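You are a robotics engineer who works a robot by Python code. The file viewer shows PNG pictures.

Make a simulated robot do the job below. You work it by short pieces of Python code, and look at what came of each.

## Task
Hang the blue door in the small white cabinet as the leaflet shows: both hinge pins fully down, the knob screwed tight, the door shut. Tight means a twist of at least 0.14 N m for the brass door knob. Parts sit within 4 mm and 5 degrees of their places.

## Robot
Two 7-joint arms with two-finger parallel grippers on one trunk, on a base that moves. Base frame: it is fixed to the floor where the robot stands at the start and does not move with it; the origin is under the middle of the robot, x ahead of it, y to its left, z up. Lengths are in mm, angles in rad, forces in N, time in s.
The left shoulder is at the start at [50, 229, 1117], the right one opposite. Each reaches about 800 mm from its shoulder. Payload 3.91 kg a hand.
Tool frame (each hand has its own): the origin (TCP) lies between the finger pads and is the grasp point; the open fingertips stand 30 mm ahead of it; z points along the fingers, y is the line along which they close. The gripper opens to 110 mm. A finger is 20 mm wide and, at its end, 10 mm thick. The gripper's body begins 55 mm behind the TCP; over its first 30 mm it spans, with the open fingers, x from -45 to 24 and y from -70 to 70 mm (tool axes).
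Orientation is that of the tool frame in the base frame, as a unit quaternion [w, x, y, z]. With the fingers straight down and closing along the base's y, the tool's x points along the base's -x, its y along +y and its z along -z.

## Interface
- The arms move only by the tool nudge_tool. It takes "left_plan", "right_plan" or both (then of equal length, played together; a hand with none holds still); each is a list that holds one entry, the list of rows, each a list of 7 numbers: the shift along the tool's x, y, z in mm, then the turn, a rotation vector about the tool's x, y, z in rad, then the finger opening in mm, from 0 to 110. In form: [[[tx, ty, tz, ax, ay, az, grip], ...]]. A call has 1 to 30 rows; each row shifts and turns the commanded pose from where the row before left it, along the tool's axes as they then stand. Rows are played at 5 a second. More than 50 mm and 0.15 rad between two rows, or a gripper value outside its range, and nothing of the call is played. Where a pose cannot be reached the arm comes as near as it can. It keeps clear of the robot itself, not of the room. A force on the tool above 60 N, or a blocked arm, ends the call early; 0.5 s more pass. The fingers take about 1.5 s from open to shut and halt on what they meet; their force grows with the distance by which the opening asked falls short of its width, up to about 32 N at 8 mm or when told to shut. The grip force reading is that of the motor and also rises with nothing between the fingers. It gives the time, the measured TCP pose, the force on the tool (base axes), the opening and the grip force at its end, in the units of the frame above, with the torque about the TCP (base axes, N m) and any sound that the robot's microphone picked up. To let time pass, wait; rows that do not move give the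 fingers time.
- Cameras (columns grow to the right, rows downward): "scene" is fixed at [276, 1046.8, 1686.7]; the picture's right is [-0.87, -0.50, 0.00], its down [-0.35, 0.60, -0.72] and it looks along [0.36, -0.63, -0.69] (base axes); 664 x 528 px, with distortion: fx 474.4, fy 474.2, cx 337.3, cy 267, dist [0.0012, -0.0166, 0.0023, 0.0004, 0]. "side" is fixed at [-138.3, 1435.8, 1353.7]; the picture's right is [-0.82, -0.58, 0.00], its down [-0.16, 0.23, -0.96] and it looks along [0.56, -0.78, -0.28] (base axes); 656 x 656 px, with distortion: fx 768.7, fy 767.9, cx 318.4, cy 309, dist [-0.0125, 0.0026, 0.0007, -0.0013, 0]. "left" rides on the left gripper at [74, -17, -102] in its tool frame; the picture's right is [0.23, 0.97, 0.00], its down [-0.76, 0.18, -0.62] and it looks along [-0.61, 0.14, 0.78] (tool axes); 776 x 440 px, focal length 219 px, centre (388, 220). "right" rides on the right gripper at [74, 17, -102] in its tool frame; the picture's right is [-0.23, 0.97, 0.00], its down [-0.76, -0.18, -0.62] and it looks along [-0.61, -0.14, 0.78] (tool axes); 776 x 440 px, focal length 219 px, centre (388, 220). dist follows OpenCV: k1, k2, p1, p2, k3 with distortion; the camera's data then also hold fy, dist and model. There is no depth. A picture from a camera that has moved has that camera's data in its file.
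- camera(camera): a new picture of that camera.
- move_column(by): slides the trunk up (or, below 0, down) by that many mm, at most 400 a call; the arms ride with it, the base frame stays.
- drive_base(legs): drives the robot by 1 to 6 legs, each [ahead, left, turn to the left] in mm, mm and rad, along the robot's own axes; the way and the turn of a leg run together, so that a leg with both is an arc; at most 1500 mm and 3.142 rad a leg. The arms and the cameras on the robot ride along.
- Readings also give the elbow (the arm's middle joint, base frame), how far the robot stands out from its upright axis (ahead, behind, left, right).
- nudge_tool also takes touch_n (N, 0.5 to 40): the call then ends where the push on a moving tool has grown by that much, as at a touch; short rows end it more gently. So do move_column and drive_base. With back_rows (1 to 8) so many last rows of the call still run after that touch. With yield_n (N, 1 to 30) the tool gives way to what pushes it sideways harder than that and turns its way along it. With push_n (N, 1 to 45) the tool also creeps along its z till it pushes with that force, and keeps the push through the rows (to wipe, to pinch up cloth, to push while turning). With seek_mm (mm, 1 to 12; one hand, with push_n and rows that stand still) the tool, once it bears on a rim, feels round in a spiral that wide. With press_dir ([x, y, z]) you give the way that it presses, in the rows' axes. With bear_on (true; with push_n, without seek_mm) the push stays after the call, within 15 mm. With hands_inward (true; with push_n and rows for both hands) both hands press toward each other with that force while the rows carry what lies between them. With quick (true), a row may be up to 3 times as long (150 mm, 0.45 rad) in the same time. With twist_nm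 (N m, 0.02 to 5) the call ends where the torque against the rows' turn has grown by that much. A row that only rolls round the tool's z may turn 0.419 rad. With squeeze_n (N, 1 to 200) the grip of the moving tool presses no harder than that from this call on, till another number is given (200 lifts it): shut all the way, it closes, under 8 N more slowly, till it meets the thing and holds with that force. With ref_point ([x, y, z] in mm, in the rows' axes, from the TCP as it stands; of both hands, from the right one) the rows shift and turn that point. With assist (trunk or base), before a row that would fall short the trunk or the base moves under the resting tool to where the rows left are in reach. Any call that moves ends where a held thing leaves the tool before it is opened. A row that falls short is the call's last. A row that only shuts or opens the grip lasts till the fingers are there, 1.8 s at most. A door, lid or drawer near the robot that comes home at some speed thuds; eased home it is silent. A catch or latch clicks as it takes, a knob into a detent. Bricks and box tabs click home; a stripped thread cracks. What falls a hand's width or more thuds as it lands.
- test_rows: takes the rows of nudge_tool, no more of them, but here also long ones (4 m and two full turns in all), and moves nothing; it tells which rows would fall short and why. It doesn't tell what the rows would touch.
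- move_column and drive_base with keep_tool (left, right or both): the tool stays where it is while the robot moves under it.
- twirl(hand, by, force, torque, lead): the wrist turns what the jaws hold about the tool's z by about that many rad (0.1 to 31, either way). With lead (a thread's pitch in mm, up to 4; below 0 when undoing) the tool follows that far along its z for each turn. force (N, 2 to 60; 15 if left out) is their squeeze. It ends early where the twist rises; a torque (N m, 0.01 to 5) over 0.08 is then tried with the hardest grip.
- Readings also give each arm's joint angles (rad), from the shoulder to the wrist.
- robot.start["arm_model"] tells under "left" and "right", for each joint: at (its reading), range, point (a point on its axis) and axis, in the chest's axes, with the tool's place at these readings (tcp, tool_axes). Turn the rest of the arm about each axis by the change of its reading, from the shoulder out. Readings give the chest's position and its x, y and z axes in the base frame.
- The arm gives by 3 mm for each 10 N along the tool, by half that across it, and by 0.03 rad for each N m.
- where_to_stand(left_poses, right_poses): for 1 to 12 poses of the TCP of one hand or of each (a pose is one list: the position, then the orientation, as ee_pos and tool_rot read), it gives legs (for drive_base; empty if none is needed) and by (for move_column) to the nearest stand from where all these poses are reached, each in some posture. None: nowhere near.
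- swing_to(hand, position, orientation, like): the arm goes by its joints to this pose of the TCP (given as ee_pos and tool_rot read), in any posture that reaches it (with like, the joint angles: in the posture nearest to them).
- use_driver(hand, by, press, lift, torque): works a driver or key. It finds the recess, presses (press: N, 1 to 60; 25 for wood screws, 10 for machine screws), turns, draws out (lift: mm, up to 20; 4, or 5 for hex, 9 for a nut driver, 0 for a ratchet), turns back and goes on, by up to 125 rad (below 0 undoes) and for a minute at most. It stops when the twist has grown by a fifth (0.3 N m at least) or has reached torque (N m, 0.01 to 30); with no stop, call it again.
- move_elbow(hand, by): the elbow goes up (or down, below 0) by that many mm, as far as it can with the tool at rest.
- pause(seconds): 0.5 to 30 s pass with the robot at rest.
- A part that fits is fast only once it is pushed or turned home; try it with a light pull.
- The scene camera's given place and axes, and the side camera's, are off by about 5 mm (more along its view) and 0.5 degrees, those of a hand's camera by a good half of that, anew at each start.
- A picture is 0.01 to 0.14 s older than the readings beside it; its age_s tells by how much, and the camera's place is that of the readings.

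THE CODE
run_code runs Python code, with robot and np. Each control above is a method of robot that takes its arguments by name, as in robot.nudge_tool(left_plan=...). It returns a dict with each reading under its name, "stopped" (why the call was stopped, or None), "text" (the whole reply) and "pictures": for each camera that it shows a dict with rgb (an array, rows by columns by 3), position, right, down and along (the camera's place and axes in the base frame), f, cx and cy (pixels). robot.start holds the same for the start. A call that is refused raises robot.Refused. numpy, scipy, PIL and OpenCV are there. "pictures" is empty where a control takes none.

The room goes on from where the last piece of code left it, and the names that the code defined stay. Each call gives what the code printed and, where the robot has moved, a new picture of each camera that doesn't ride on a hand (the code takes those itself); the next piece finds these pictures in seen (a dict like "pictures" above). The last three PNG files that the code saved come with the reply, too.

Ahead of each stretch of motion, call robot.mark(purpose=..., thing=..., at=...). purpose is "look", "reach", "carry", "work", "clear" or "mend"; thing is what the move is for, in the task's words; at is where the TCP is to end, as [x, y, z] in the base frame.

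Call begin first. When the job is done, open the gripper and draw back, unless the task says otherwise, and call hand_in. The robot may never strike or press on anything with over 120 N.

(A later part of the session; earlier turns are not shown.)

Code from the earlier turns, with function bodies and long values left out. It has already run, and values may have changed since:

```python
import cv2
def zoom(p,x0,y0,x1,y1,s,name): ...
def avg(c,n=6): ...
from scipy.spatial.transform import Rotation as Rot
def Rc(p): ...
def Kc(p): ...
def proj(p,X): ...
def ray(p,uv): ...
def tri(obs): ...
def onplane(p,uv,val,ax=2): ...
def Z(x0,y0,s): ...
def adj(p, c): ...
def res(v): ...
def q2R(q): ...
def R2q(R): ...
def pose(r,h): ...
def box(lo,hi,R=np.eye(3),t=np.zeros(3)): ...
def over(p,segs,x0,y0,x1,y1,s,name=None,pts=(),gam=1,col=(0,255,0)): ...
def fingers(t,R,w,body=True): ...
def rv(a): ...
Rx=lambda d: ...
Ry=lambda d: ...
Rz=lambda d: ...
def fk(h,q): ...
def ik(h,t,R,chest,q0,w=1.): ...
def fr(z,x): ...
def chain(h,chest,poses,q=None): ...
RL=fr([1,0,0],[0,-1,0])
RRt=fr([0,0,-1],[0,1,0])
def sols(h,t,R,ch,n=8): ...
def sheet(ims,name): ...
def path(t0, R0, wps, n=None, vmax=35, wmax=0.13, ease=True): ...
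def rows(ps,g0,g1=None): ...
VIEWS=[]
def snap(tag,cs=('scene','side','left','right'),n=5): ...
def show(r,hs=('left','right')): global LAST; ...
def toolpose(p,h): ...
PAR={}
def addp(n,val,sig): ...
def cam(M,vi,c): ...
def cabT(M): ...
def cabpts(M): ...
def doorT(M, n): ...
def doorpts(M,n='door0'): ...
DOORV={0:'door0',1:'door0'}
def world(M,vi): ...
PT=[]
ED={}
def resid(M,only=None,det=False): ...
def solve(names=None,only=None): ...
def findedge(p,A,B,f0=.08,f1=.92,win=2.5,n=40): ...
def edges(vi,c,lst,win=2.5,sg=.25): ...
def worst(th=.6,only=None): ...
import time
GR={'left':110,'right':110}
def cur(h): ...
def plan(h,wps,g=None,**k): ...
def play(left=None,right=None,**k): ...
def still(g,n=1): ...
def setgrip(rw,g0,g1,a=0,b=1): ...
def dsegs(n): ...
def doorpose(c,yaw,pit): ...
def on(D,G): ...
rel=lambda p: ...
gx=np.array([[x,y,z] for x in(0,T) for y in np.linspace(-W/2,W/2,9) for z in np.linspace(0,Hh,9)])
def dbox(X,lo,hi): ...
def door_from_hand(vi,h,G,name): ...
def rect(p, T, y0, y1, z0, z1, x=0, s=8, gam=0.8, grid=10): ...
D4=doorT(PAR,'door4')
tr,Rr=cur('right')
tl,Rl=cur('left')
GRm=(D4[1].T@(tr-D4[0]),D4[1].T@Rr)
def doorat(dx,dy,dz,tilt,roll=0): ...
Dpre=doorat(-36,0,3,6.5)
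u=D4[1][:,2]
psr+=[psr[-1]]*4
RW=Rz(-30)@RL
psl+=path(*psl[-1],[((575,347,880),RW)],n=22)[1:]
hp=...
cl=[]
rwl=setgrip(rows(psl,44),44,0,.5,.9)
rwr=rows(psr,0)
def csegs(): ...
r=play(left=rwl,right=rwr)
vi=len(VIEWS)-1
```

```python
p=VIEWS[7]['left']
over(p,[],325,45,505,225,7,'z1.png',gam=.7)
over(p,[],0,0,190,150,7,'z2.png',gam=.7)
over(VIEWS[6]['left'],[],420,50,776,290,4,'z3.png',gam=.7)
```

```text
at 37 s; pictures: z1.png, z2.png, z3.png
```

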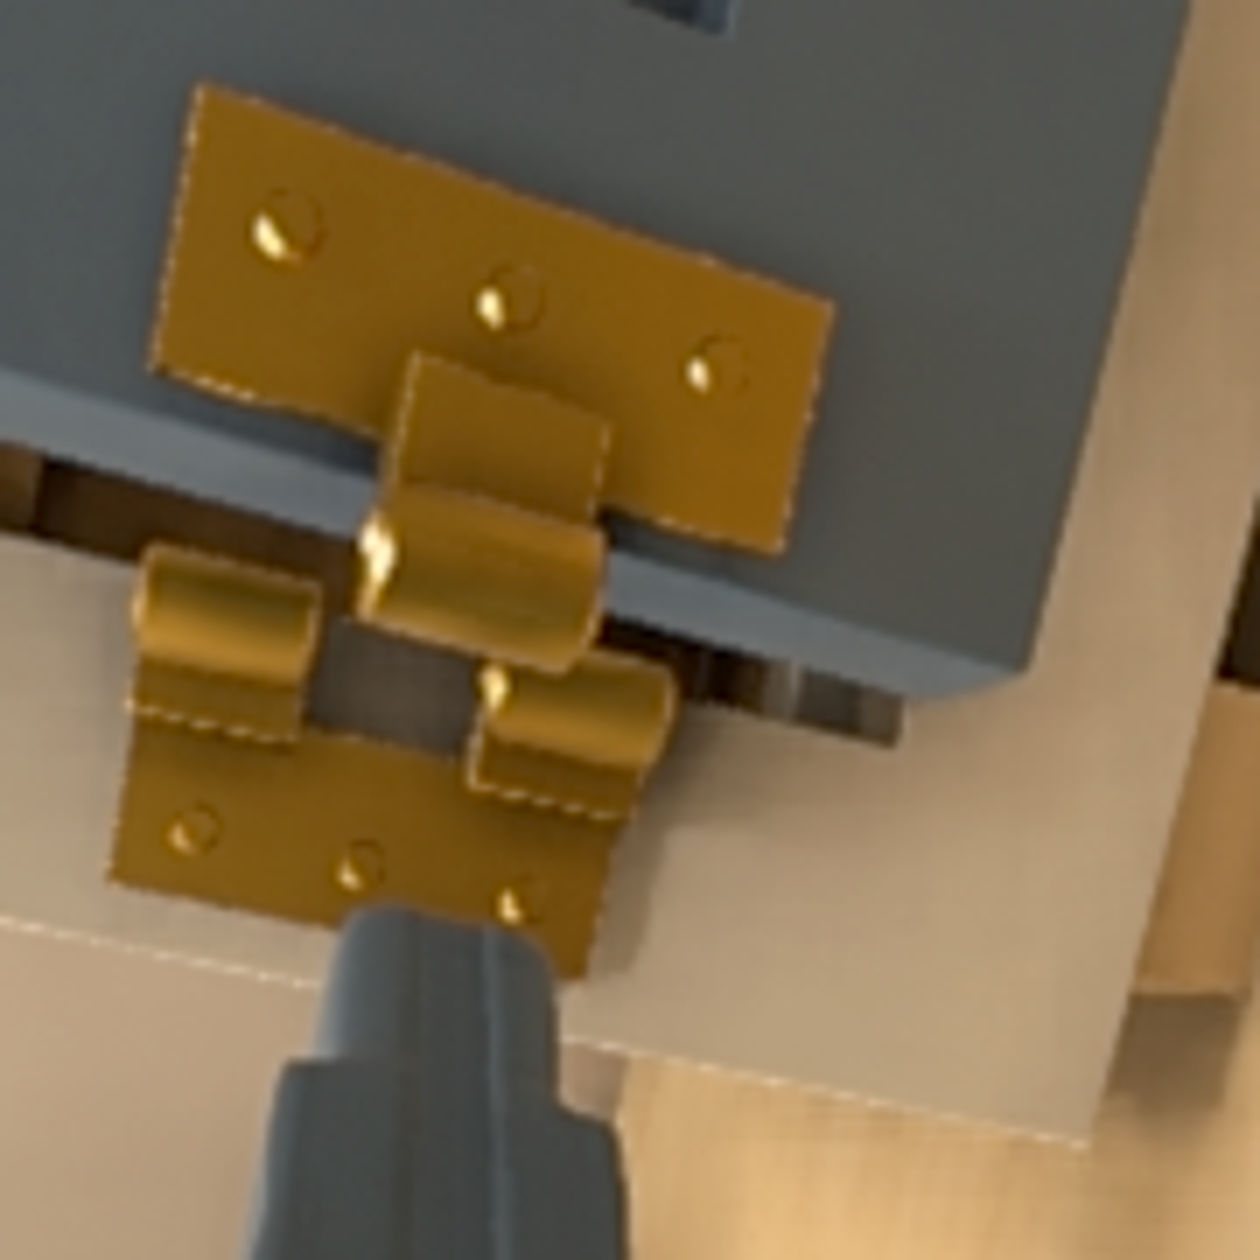

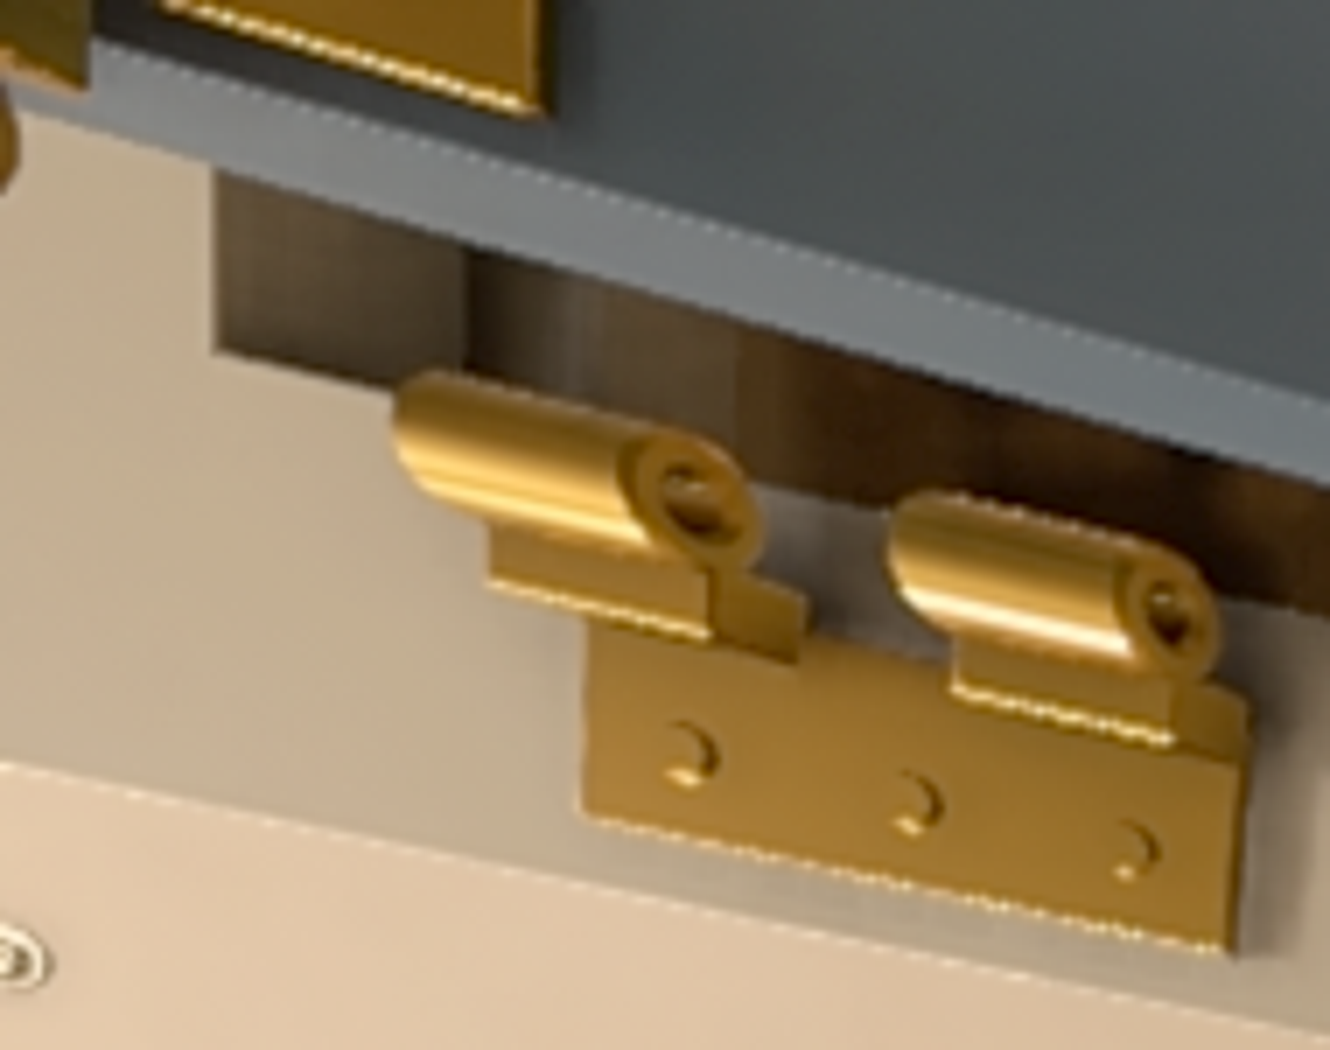

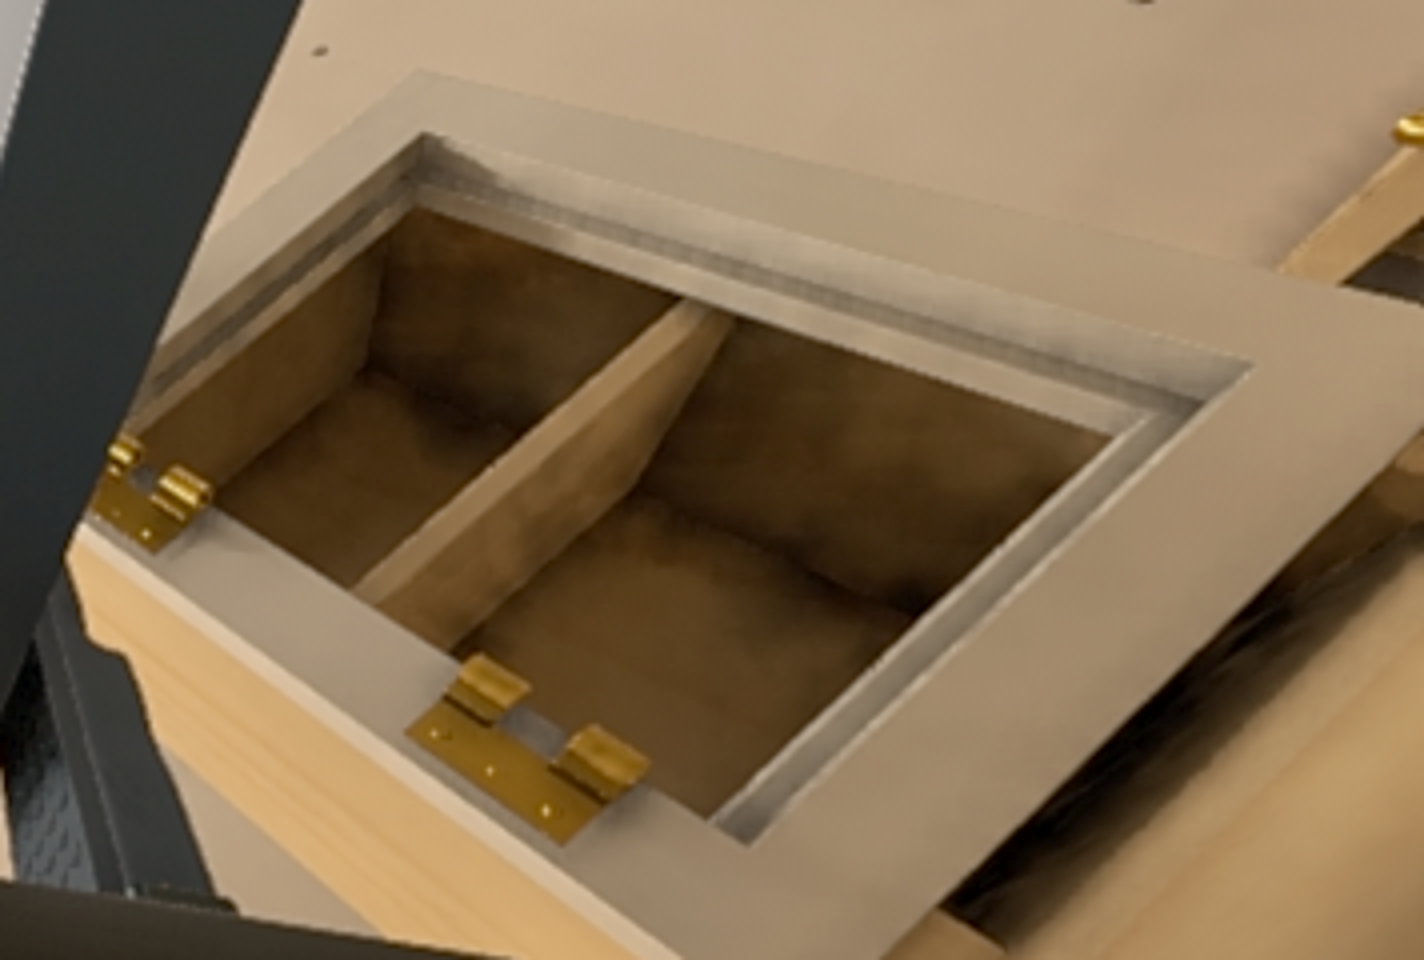

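```python
addp('hg',[190,31,2,21.5,11,10],[5,2,.5,2,1,1])   # pitch, half height, leaf thickness, screw pitch, gap half, knuckle half
addp('fh',[64,168,-13,146,-12.5,136,158],[5,5,2,5,2,5,5]) # zc, leaf y out, tab x, tab y, axis x, axis y, screw y
addp('dh',[61,123.5,99,-13,119,110],[5,5,5,1.5,5,5])
addp('stop',[19.5,5,10],[3,3,3])
_cab=cabpts; _door=doorpts
def cabpts(M):
    d=_cab(M); t,R=cabT(M); pi,hh,tl_,sp,g,k=M['hg']; z0,yo,xt,yt,ax,ay,ys=M['fh']; e={}
    for i in(0,1):
        z=z0+i*pi
        e.update({f'fl{i}+':(-tl_,yo,z+hh),f'fl{i}-':(-tl_,yo,z-hh)})
        for j,dz in enumerate((hh,g,-g,-hh)): e[f'ft{i}{j}']=(xt,yt,z+dz); e[f'fa{i}{j}']=(ax,ay,z+dz)
        for j in range(3): e[f'fs{i}{j}']=(-tl_-.5,ys,z+(1-j)*sp)
    w=M['cdim'][0]/2;Hh=M['cdim'][1]; sx,sw,st=M['stop']
    for n,x in(('s',sx),('sb',sx+st)): e.update({n+'BR':(x,sw-w,sw),n+'TR':(x,sw-w,Hh-sw),n+'BL':(x,w-sw,sw),n+'TL':(x,w-sw,Hh-sw)})
    d.update(zip(e,np.array(list(e.values()))@R.T+t)); return d
def doorpts(M,n='door0'):
    d=_door(M,n); t,R=doorT(M,n); pi,hh,tl_,sp,g,k=M['hg']; z0,yo,yi,xt,yt,ys=M['dh']; e={}
    for i in(0,1):
        z=z0+i*pi
        for a,s in(('+',1),('-',-1)): e.update({f'do{i}{a}':(-tl_,yo,z+s*hh),f'di{i}{a}':(-tl_,yi,z+s*hh),f'dt{i}{a}':(xt,yt,z+s*k)})
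        for j in range(3): e[f'ds{i}{j}']=(-tl_-.5,ys,z+(1-j)*sp)
    d.update(zip(e,np.array(list(e.values()))@R.T+t)); return d
def vcam(M,vi,c):
    p=VIEWS[vi][c]; n=f'v{vi}{c}'
    return adj(p,M[n]) if n in M else p
def cam(M,vi,c): return adj(vcam(M,vi,c),M[c])
def world(M,vi):
    d=cabpts(M)
    if vi in DOORV: d.update(doorpts(M,DOORV[vi]))
    if vi==1:
      for h in ['left','right']:
        t,R=toolpose(vcam(M,vi,h),h); w=VIEWS[vi]['r'][h+'_gripper_width']/2+M['fing'][0]
        for sy,a in ((1,'+'),(-1,'-')):
            for sx,b in ((1,'+'),(-1,'-')): d[h[0]+a+b]=t+R@np.array([sx*M['fing'][2],sy*w,M['fing'][1]])
    for k in M:
        if k.startswith('P_'): d[k[2:]]=M[k]
    return d
def addv(vi,c): addp(f'v{vi}{c}',[0]*6,[1.3,1.3,1.3,.15,.15,.15])
for vi,c in [(0,'left'),(0,'right'),(1,'left'),(2,'left'),(4,'right'),(6,'left'),(6,'right'),(7,'left'),(7,'right')]: addv(vi,c)
def pts(vi,c,Zf,d,sg=.35):
    for k,uv in d.items(): PT.append((vi,c,k,Zf(*uv),sg))
pts(7,'left',Z(325,45,7),{'di0+':(200,82),'di0-':(836,306),'do0+':(153,366),'do0-':(781,554),'ds00':(289,228),'ds01':(510,300),'ds02':(718,366),'dt0+':(414,351),'dt0-':(612,419),'dBH':(1028,670),'pBH':(731,38),'fl0+':(108,880),'fl0-':(586,981),'ft00':(129,706),'ft01':(296,742),'ft02':(469,785),'ft03':(631,821),'fs00':(196,829),'fs01':(361,865),'fs02':(522,900),'oBL':(897,747),'cBL':(1088,1146)})
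pts(7,'left',Z(0,0,7),{'fl1+':(580,817),'fl1-':(1228,950),'ft10':(487,585),'ft11':(709,638),'ft12':(951,692),'ft13':(1170,742),'fa11':(697,500),'fa13':(1170,616),'fs10':(690,755),'fs11':(915,803),'fs12':(1133,850),'oTL':(214,352),'do1-':(528,113)},.5)
pts(6,'left',Z(420,50,4),{'oTR':(424,130),'cTR':(419,68),'oBR':(1254,362),'oBL':(749,846),'fl0+':(407,734),'fl0-':(561,847),'fl1-':(152,552),'sBR':(1151,412),'sbBR':(1112,437),'sbTR':(414,207)},.45)
pts(3,'side',Z(285,190,4),{'do1+':(93,119),'di1+':(151,118),'do1-':(96,260),'di1-':(156,260),'do0+':(105,569),'di0+':(166,568),'do0-':(109,725),'di0-':(172,724)},.4)
def medge(vi,c,a,b,Zf,uvs,sg=.4):
    p=VIEWS[vi][c]; n=cv2.undistortPoints(np.array([[Zf(*u)] for u in uvs],float),Kc(p),np.array(p.get('dist',np.zeros(5)),float))[:,0]
    ED[vi,c,a,b]=(np.c_[n,np.ones(len(n))],sg)
zr=Z(250,0,3)
medge(7,'right','oTL','oTR',zr,[(819,0),(743,700)]); medge(7,'right','cTL','cTR',zr,[(1176,0),(931,710)]); medge(7,'right','cTLb','cTRb',zr,[(1200,455),(1015,808)])
t_=time.time()
solve(['hg','fh','dh','stop','cab','cdim','door7','v6left','v7left','v7right'],only=[0,3,6,7]); print(time.time()-t_)
door_from_hand(7,'right',GRm,'tmp'); DOORV[7]='door7'; print(PAR.pop('tmp'))
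```

```text
hg [189.23  30.69   1.61  20.84  10.69   9.29] +- [0.38 0.11 0.37 0.14 0.17 0.18]
fh [ 64.72 167.33 -10.31 147.77 -11.88 135.74 158.92] +- [0.36 0.37 0.42 0.36 0.46 0.46 0.36]
dh [ 62.33 122.94  99.45 -10.54 119.06 108.55] +- [0.24 0.26 0.22 0.98 0.52 0.26]
stop [20.29  9.42 15.48] +- [1.08 0.58 0.92]
cab [647.26 156.08 820.45   0.33] +- [0.21 0.31 0.42 0.07]
cdim [258.99 318.73  45.13  39.48  40.07  18.94] +- [0.61 0.44 0.33 0.31 0.42 0.21]
door7 [609.62 157.64 822.15  -0.19  -6.73   0.67] +- [1.72 0.57 0.55 0.16 0.29 0.83]
v6left [ 1.06 -0.78  0.88 -0.07  0.07  0.08] +- [0.87 0.86 0.94 0.09 0.1  0.09]
v7left [ 0.18 -0.91  1.48  0.01  0.19  0.14] +- [0.63 0.62 0.51 0.14 0.11 0.05]
v7right [-3.21 -2.33  2.99 -0.02  0.02 -0.1 ] +- [0.75 1.7  1.42 0.13 0.12 0.14]
rms 0.7337901815944802
3.7422473430633545
[612.16 157.58 824.39   0.2   -6.63   0.16]
at 37 s; pictures: none, as the robot has not moved
```

```python
edges(7,'left','dBH dBK .02 .3,dBHlow dTHlow .32 .8,dBH dTH .32 .7,oBL oTL .33 .65,cBL cTL .3 .85,cBL cBR .02 .3',win=2.5,sg=.3)
edges(7,'side','dTHlow dTKlow .02 .3,dTK dBK .03 .75,dTHlow dBHlow .35 .65,dTH dBH .03 .65',win=2,sg=.3)
edges(7,'scene','dBH dBK .1 .95,dTK dBK .3 .95,dTHlow dTKlow .02 .4,dTHlow dBHlow .35 .95',win=2,sg=.3)
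edges(7,'right','dTH dTK .2 .42,dTHlow dTKlow .2 .42,dBHlow dBKlow .1 .9',win=3,sg=.3)
edges(7,'right','oBL oBR .2 .95,sBL sBR .1 .95,sbBL sbBR .1 .95,sbBR sbTR .05 .6',win=2,sg=.4)
edges(6,'right','dTH dTK .2 .42,dTHlow dTKlow .2 .42,dBHlow dBKlow .1 .9',win=3,sg=.3)
edges(6,'side','dTH dTK .05 .4,dTK dBK .05 .6,dTH dBH .3 .65,dBH dBK .05 .42,dBHlow dBKlow .6 .95',win=1.6,sg=.3)
edges(6,'scene','dTH dTK .6 .95,dTK dBK,dTHlow dBHlow .3 .65,dBH dBK .6 .95',win=2,sg=.3)
edges(6,'left','dBH dBK .45 .8,dBHlow dBKlow .6 .8',win=4,sg=.4)
edges(6,'left','oBL oBR,oTL oTR .3 .95,oBL oTL .35 .65,cBL cBR .15 .7,cBLb cTLb .1 .7,sbBR sbTR',win=2,sg=.3)
addp('G',[8.85,1.25,307.6,0,0,0],[3,3,3,1,1,1]); HELD=[6,7]
_res=resid
def resid(M,only=None,det=False):
    r=_res(M,only,det)
    for vi in HELD:
        if only is not None and vi not in only: continue
        t,R=toolpose(vcam(M,vi,'right'),'right'); td,Rd=doorT(M,DOORV[vi])
        e=np.r_[Rd.T@(t-td),np.degrees(Rot.from_matrix(Rd.T@R@RRt.T).as_rotvec())]-M['G']
        if det: r[vi,'held']=e
        else: r+=list(e/[.1,.15,.15,.05,.05,.05])
    return r
t_=time.time(); solve(); print(time.time()-t_); worst(.8)
def reldoor(n):
    t,R=cabT(PAR); td,Rd=doorT(PAR,n); Rr_=R.T@Rd; t_=R.T@(td-t); pi=PAR['hg'][0]
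    print(n,'origin',t_,'xyz deg',Rot.from_matrix(Rr_).as_euler('ZXY',degrees=True)[[1,2,0]])
    for k in('dBH','dBK','dBHlow','dBKlow','dTH','dTK'): print(' ',k,R.T@(doorpts(PAR,n)[k]-t))
    for i in(0,1): print('  knuckle',i,'off',t_+Rr_@[KN[0],KN[1],PAR['dh'][0]+i*pi]-[PAR['fh'][4],PAR['fh'][5],PAR['fh'][0]+i*pi])
KN=[-12,135.5]; reldoor('door7')
```

```text
no edge 7 right ['sbBL', 'sbBR', '.1', '.95']
no edge 6 side ['dTH', 'dTK', '.05', '.4']
no edge 6 left ['dBHlow', 'dBKlow', '.6', '.8']
scene [-4.19  1.3   7.79 -0.15  0.24 -0.35] +- [1.63 1.57 2.23 0.08 0.08 0.07]
side [ 1.54  0.68  3.1   0.02 -0.03  0.06] +- [2.19 1.48 2.86 0.06 0.09 0.05]
left [ 2.08 -1.44  1.41  0.05 -0.19 -0.24] +- [0.28 0.64 0.89 0.12 0.08 0.07]
right [ 3.04  0.39  1.58 -0.    0.45  0.2 ] +- [0.35 0.65 0.93 0.13 0.11 0.09]
fing [ 0.89 30.06  9.61] +- [0.49 1.07 0.14]
cab [648.25 156.4  821.29   0.19] +- [0.88 0.8  0.74 0.11]
cdim [259.1  318.26  44.53  39.33  40.98  18.96] +- [0.76 0.74 0.21 0.22 0.3  0.19]
door0 [420.05 483.36 808.86  -1.46] +- [0.8  0.83 0.68 0.11]
ddim [253.76 313.71  18.14  46.94] +- [0.55 0.68 0.11 0.19]
door3 [386.74 497.85 917.27  16.29  33.14 -49.77] +- [0.96 1.   0.78 0.16 0.18 0.36]
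door4 [387.67 497.98 917.73  16.5   32.86 -50.41] +- [0.92 0.97 0.75 0.14 0.14 0.23]
door6 [389.95 494.15 912.46  15.89  31.91 -50.43] +- [0.84 0.86 0.66 0.13 0.14 0.18]
door7 [610.76 157.13 822.16  -0.09  -6.61   0.28] +- [0.91 0.81 0.7  0.07 0.08 0.12]
hg [189.3   30.63   1.9   20.85  10.7    9.27] +- [0.55 0.12 0.35 0.14 0.17 0.17]
fh [ 64.13 167.13 -10.36 147.54 -11.86 135.51 158.75] +- [0.39 0.47 0.41 0.44 0.45 0.5  0.45]
dh [ 62.43 123.48  99.92 -11.38 119.6  108.97] +- [0.27 0.33 0.32 0.88 0.47 0.33]
stop [19.15  9.51 15.8 ] +- [0.56 0.42 0.61]
v0left [ 0.51  0.77 -0.66  0.03 -0.02 -0.02] +- [0.95 1.1  0.97 0.11 0.1  0.1 ]
v0right [ 0.06  0.72 -1.75 -0.11  0.04 -0.01] +- [1.01 1.05 1.1  0.12 0.11 0.1 ]
v1left [ 0.67 -0.02 -0.14  0.04 -0.12 -0.12] +- [0.73 1.1  1.1  0.13 0.11 0.1 ]
v2left [ 0.02  0.03 -0.04  0.01 -0.05 -0.03] +- [0.73 1.27 1.3  0.15 0.11 0.13]
v4right [-0.29  0.29 -0.51  0.   -0.07 -0.03] +- [0.95 1.23 1.28 0.15 0.13 0.14]
v6left [ 0.5  -0.17  0.41 -0.03  0.12  0.07] +- [0.77 0.93 0.96 0.11 0.11 0.1 ]
v6right [-0.23 -0.69  0.44  0.1   0.01  0.01] +- [0.97 0.89 0.97 0.13 0.13 0.13]
v7left [ 0.14 -0.67  0.85 -0.05  0.07  0.08] +- [0.69 0.8  0.91 0.13 0.1  0.08]
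v7right [-1.53 -0.75  1.58  0.    0.04 -0.08] +- [0.98 0.87 0.89 0.11 0.11 0.11]
G [  8.78   0.12 308.01   0.29  -0.02   0.03] +- [0.29 0.97 0.8  0.12 0.11 0.13]
rms 0.674512100322296
24.240674257278442
(0, 'left', 'pTK') [-0.84 -0.01]
(0, 'right', 'studtop') [0.9  0.58]
(0, 'side', 'cTR') [ 0.96 -0.08]
(1, 'left', 'studtop') [1.19 0.14]
(7, 'left', 'di0-') [-1.03 -0.42]
(7, 'left', 'do0-') [-0.98 -0.1 ]
(7, 'left', 'pBH') [-0.96 -0.07]
(7, 'left', 'oBL') [-1.01 -0.03]
(7, 'left', 'ft10') [-1.07 -0.25]
(6, 'left', 'oBL') [-0.81 -0.03]
(6, 'left', 'fl0+') [-0.87 -0.51]
(6, 'left', 'fl0-') [ 0.82 -0.23]
(6, 'left', 'fl1-') [0.71 0.86]
(6, 'left', 'sBR') [-0.31 -0.91]
(7, 'left', 'dBH', 'dTH') [0.81 0.38]
(6, 'right', 'dTHlow', 'dTKlow') [-0.35  1.23]
(6, 'left', 'oBL', 'oBR') [-0.81 -0.68]
door7 origin [-37.49   0.85   0.87] xyz deg [-0.11 -6.6   0.09]
  dBH [-37.69 127.72   0.63]
  dBK [ -37.29 -126.03    1.1 ]
  dBHlow [-19.67 127.76   2.72]
  dBKlow [ -19.27 -126.      3.19]
  dTH [-73.77 128.24 312.26]
  dTK [ -73.37 -125.51  312.73]
  knuckle 0 off [-44.94   0.92  -2.88]
  knuckle 1 off [-66.72   1.23  -4.14]
at 37 s; pictures: none, as the robot has not moved
```

```python
def ring(T,c,r,n=20):
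    a=np.linspace(0,2*np.pi,n+1); X=(np.array(c)+np.stack([r*np.cos(a),r*np.sin(a),0*a],1))@T[1].T+T[0]
    return list(zip(X[:-1],X[1:]))
def hsegs(n,k=9.7,r=5.5):
    s=[]; pi,hh,_,_,g,_=PAR['hg']
    for i in(0,1):
        for dz in(hh,g,-g,-hh): s+=ring(cabT(PAR),(PAR['fh'][4],PAR['fh'][5],PAR['fh'][0]+i*pi+dz),r)
        if n:
            for dz in(k,-k): s+=ring(doorT(PAR,n),(KN[0],KN[1],PAR['dh'][0]+i*pi+dz),r)
    return s
w=world(PAR,7)
over(cam(PAR,7,'left'),hsegs('door7')+dsegs('door7')+csegs(),330,50,485,195,9,'z1.png',gam=.7,pts=[w[k] for k in w if k[:3] in('di0','do0','dt0','ds0','ft0','fs0','fl0')])
```

```text
at 37 s; pictures: z1.png
```

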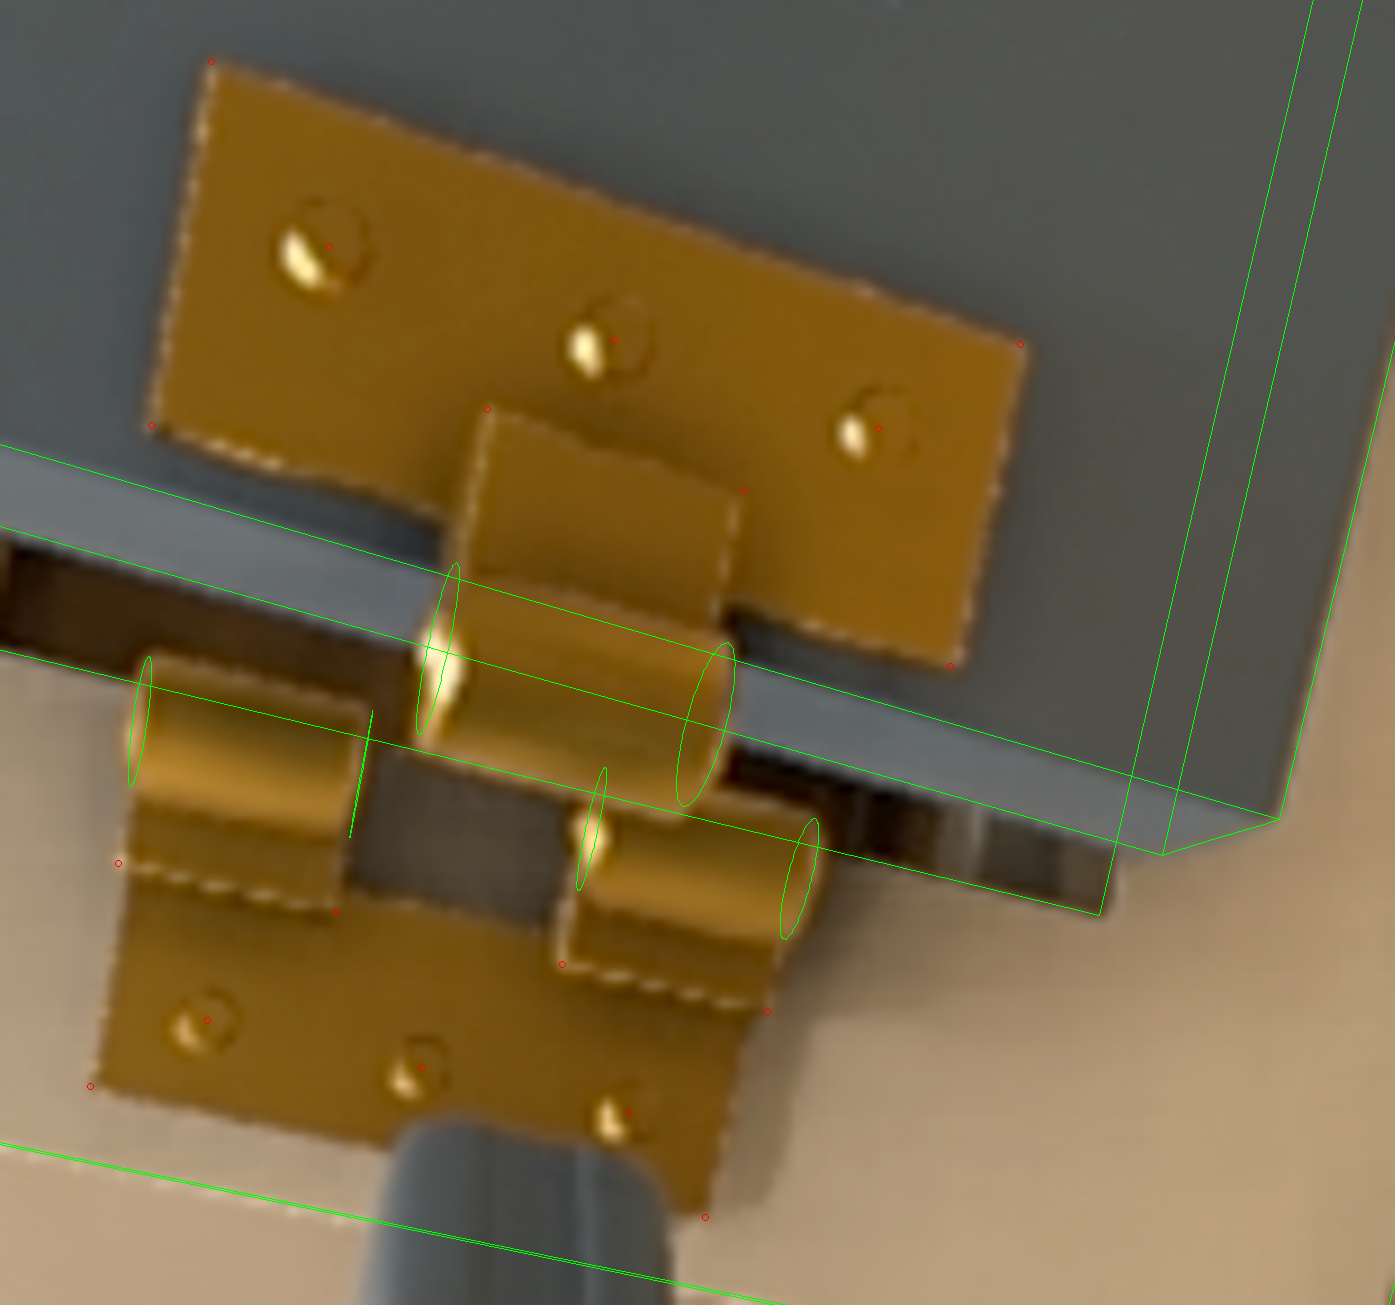

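```python
def shift(h,d,n,g=None,rot=None,about=None,ease=True):
    t,R=cur(h); d=np.array(d,float); Q=np.eye(3) if rot is None else rot
    t2=t+d if about is None else np.array(about)+Q@(t-np.array(about))+d
    return rows(path(t,R,[(t2,Q@R)],n=n,ease=ease),GR[h],GR[h] if g is None else g)
Rcab=cabT(PAR)[1]
robot.mark(purpose='carry',thing='blue door',at=[623,157,1132])
r=play(right=shift('right',Rcab@[9,-.4,2.6],2,ease=False)+shift('right',Rcab@[19.5,0,0],5)+still(0,3),touch_n=4)
def newdoor(tag):
    v=snap(tag); vi=len(VIEWS)-1; n=f'door{vi}'; pv=vi-1
    for c in('left','right'):
        addv(vi,c); PAR[f'v{vi}{c}']=PAR.get(f'v{pv}{c}',np.zeros(6)).copy()
    t,R=toolpose(vcam(PAR,vi,'right'),'right'); Rd=R@(rv(np.radians(PAR['G'][3:]))@RRt).T
    addp(n,np.r_[t-Rd@PAR['G'][:3],np.degrees(Rot.from_matrix(Rd).as_rotvec())],[20,20,20,5,5,5]); DOORV[vi]=n
    return vi,n
vi,n=newdoor('in1'); reldoor(n)
def hview(vi,n,name='z1.png'):
    w=world(PAR,vi)
    over(cam(PAR,vi,'left'),hsegs(n)+dsegs(n)+csegs(),330,60,480,195,9,name,gam=.7,pts=[w[k] for k in w if k[:3] in('di0','do0','dt0','ds0','ft0','fs0','fl0')])
hview(vi,n)
over(cam(PAR,vi,'right'),dsegs(n)+csegs(),250,0,650,300,3,'z2.png',gam=.8)
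```

```text
t 40.1 stopped None base [47.4, 446.5, -0.006] chest [45.9, 444.7, 1116.9]
  right [613.5, 157.8, 1132.3] [0.039, 0.705, 0.707, 0.042] F [-0.4, 0.5, -7.1] M [-0.05, 0.15, 0.0] w 18.8 32.0 q [2.187, 0.614, -2.011, 1.11, -1.148, 1.635, -1.157] el [316.3, 52.3, 1261.0]
  > right joints allow a turn about the tool's z of: [4.189, -1.745]
  cam-tcp right [ 612.93  156.33 1133.07]
door8 origin [-9.74 -1.16  2.96] xyz deg [-0.21 -6.64  0.11]
  dBH [-10.   125.71   2.5 ]
  dBK [  -9.49 -128.04    3.41]
  dBHlow [  8.02 125.76   4.6 ]
  dBKlow [   8.53 -128.      5.51]
  dTH [-46.25 126.76 314.1 ]
  dTK [ -45.74 -127.    315.01]
  knuckle 0 off [-17.29  -1.    -1.04]
  knuckle 1 off [-39.16  -0.37  -2.31]
at 40 s; pictures: scene, side, z1.png, z2.png
```

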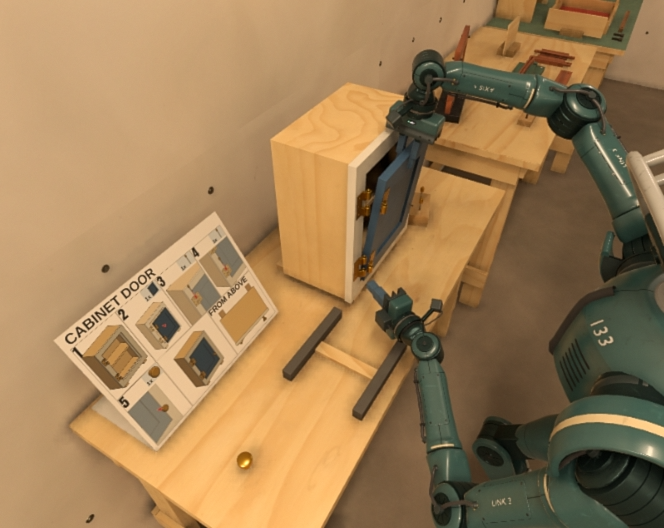

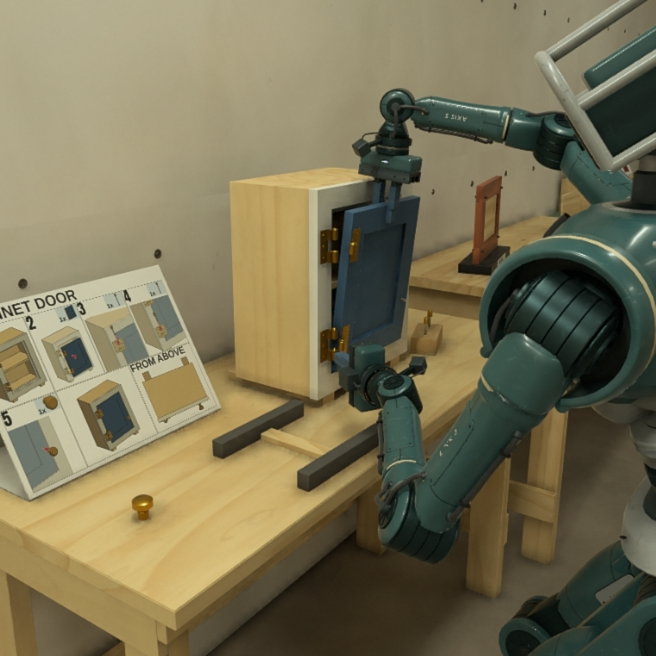

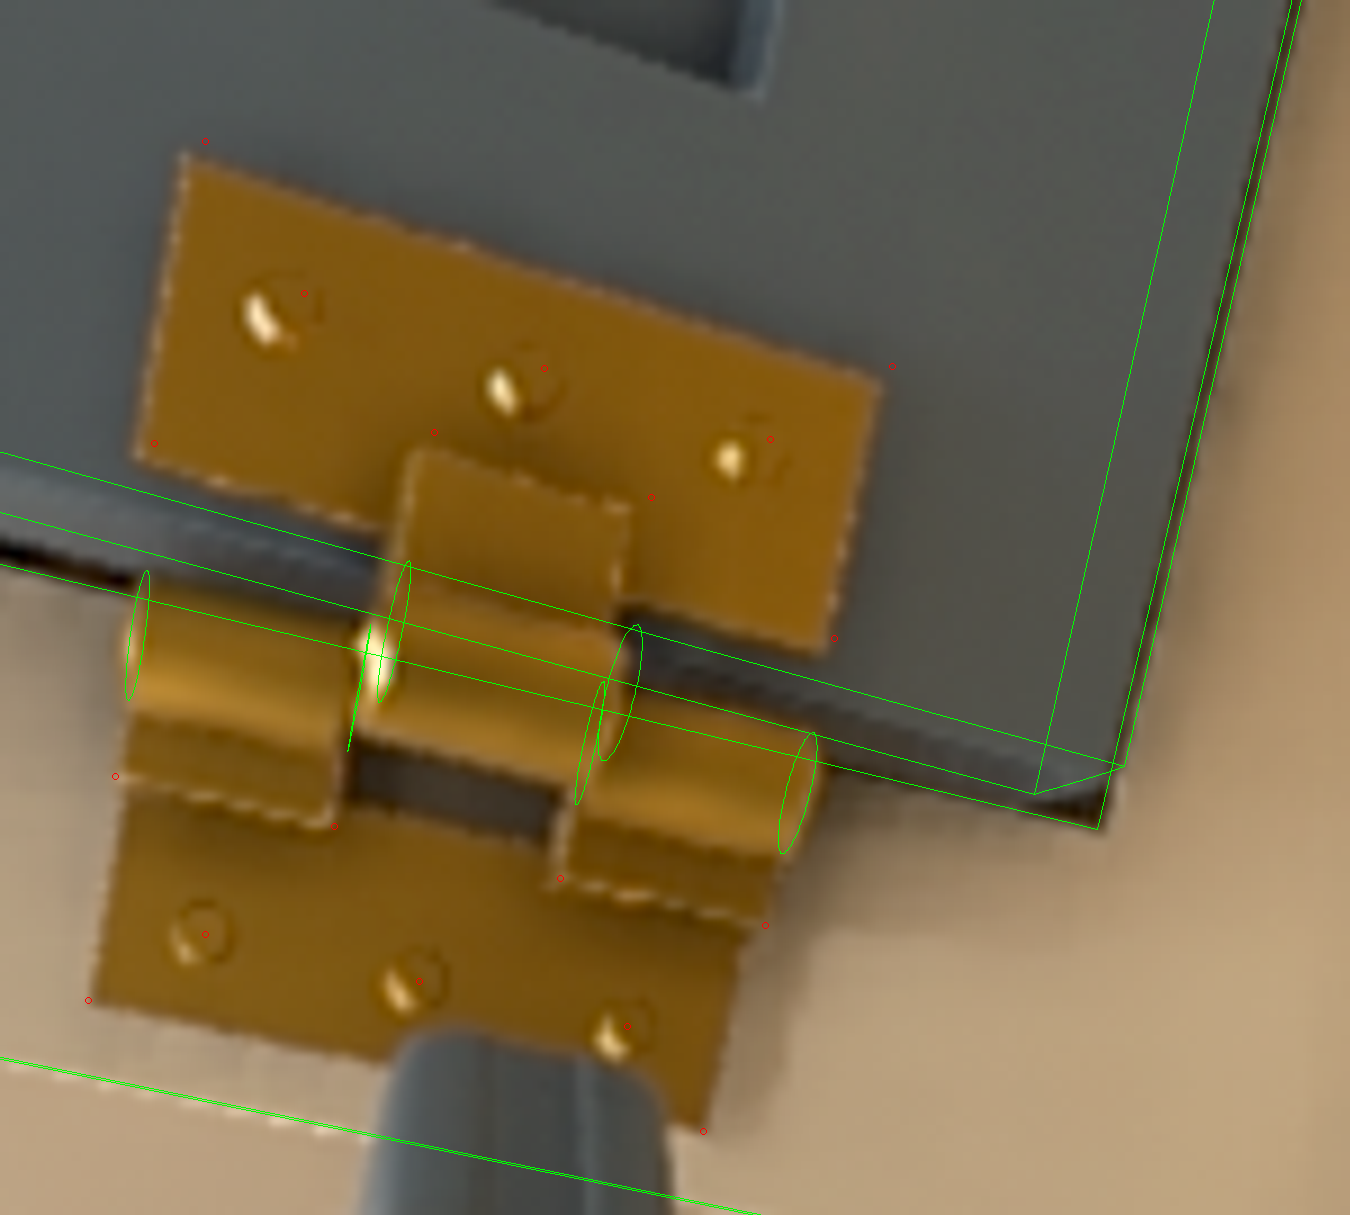

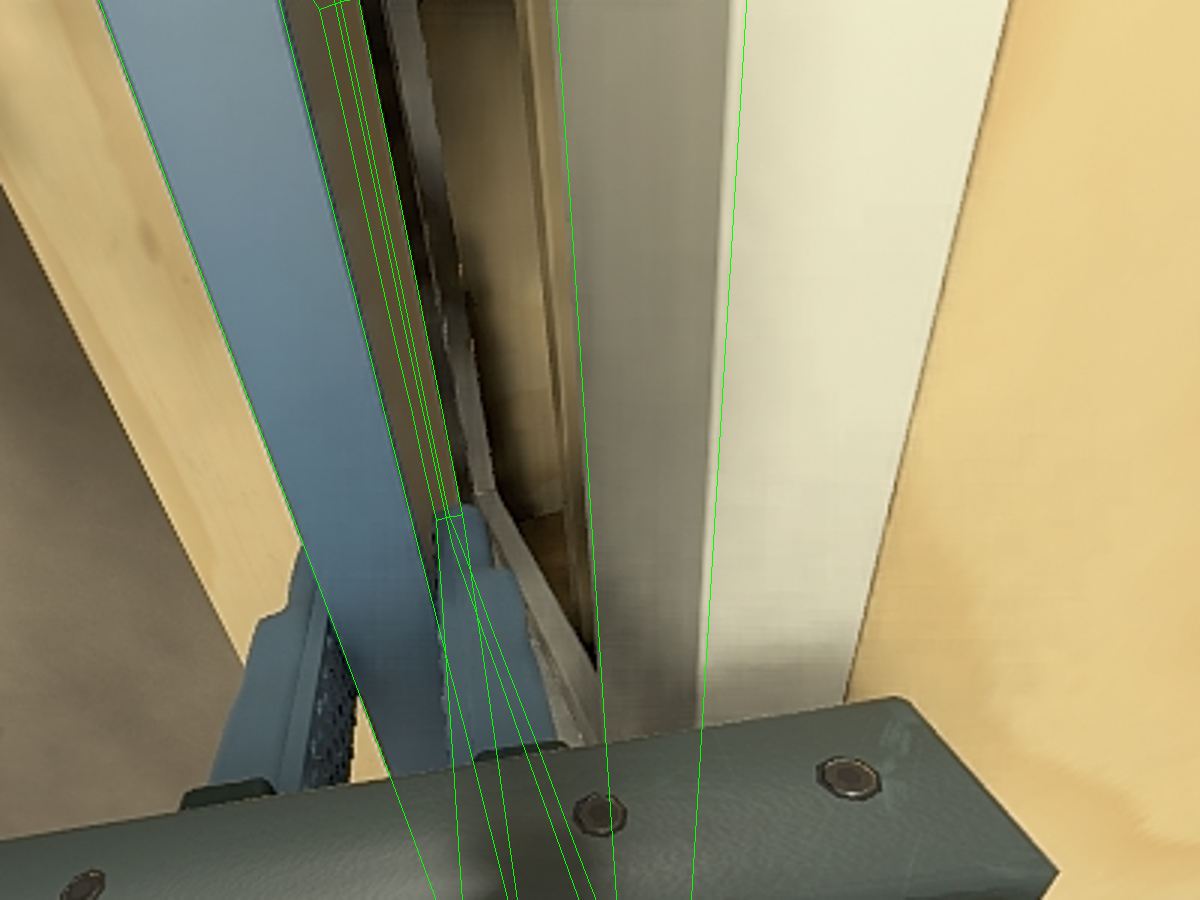

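```python
zf=Z(330,60,9)
pts(8,'left',zf,{'di0+':(181,152),'di0-':(884,384),'do0+':(134,458),'do0-':(828,655),'ds00':(281,309),'ds01':(525,383),'ds02':(752,452),'dt0+':(413,447),'dt0-':(631,508),'dBH':(1110,784),'pBH':(763,99),'fl0+':(89,1000),'fl0-':(704,1131),'ft00':(118,777),'ft01':(332,826),'ft02':(557,882),'ft03':(765,925),'fs00':(204,932),'fs01':(417,979),'fs02':(624,1027),'oBL':(1107,832)})
edges(8,'left','dBH dBK .02 .3,dBHlow dTHlow .4 .8,dBH dTH .32 .7,oBL oTL .4 .65,cBL cTL .3 .85,cBL cBR .02 .3',win=2.5,sg=.3); ED.pop((8,'left','dBH','dBK'),None)
edges(8,'side','dTHlow dTKlow .02 .3,dTK dBK .03 .65,dTH dBH .03 .65',win=2,sg=.3)
edges(8,'scene','dTK dBK .3 .85,dTHlow dTKlow .02 .35',win=2,sg=.3)
medge(8,'right','oTL','oTR',zr,[(552,0),(597,670)]); medge(8,'right','cTL','cTR',zr,[(731,0),(697,720)]); medge(8,'right','cTLb','cTRb',zr,[(1009,0),(845,695)])
HELD.append(8)
solve(['door8','v8left','v8right'],only=[8]); worst(.7,[8]); reldoor('door8')
```

```text
door8 [637.51 157.1  825.31  -0.07  -6.4    0.39] +- [0.43 0.22 0.18 0.07 0.08 0.08]
v8left [ 0.43 -0.3   0.86  0.06  0.02  0.02] +- [0.42 0.45 0.38 0.13 0.11 0.06]
v8right [-1.07 -0.87 -0.13  0.08 -0.11 -0.27] +- [0.19 0.31 0.29 0.08 0.07 0.1 ]
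rms 0.8588046605401501
(8, 'left', 'di0-') [-0.85 -0.34]
(8, 'left', 'do0-') [-1.06 -0.17]
(8, 'left', 'oBL') [-1.1  -0.18]
door8 origin [-10.73   0.73   4.02] xyz deg [-0.09 -6.4   0.2 ]
  dBH [-11.17 127.61   3.82]
  dBK [ -10.3  -126.15    4.22]
  dBHlow [  6.85 127.67   5.84]
  dBKlow [   7.73 -126.08    6.24]
  dTH [-46.13 127.97 315.58]
  dTK [ -45.26 -125.79  315.97]
  knuckle 0 off [-18.23   0.75   0.38]
  knuckle 1 off [-39.32   0.96  -0.8 ]
at 40 s; pictures: none, as the robot has not moved
```

```python
r=play(right=shift('right',Rcab@[3,0,-.6],1,ease=False)+shift('right',Rcab@[9,0,0],5)+still(0,3),touch_n=4)
vi,n=newdoor('in2'); reldoor(n)
hview(vi,n)
over(cam(PAR,vi,'right'),dsegs(n)+csegs(),250,0,650,300,3,'z2.png',gam=.8)
sheet([over(cam(PAR,vi,'side'),[],315,215,375,370,7,gam=.6),over(cam(PAR,vi,'scene'),[],345,140,435,295,7,gam=.6)],'z3.png')
```

```text
t 42.0 stopped None base [47.4, 446.5, -0.006] chest [45.9, 444.7, 1116.9]
  right [623.9, 156.6, 1131.5] [0.037, 0.705, 0.707, 0.04] F [-0.4, 0.6, -7.8] M [0.0, 0.26, -0.03] w 18.8 32.0 q [2.161, 0.574, -2.005, 1.025, -1.147, 1.644, -1.196] el [323.9, 64.0, 1261.8]
  > right joints allow a turn about the tool's z of: [4.363, -1.745]
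  cam-tcp right [ 624.9   155.26 1132.34]
door9 origin [ 0.12 -0.59  3.23] xyz deg [-0.12 -6.19  0.16]
  dBH [ -0.24 126.29   2.96]
  dBK [   0.47 -127.46    3.5 ]
  dBHlow [ 17.79 126.35   4.92]
  dBKlow [  18.5  -127.41    5.46]
  dTH [-34.09 126.86 314.84]
  dTK [ -33.38 -126.89  315.38]
  knuckle 0 off [-7.07 -0.52 -0.42]
  knuckle 1 off [-27.5   -0.18  -1.53]
at 42 s; pictures: scene, side, z1.png, z2.png, z3.png
```

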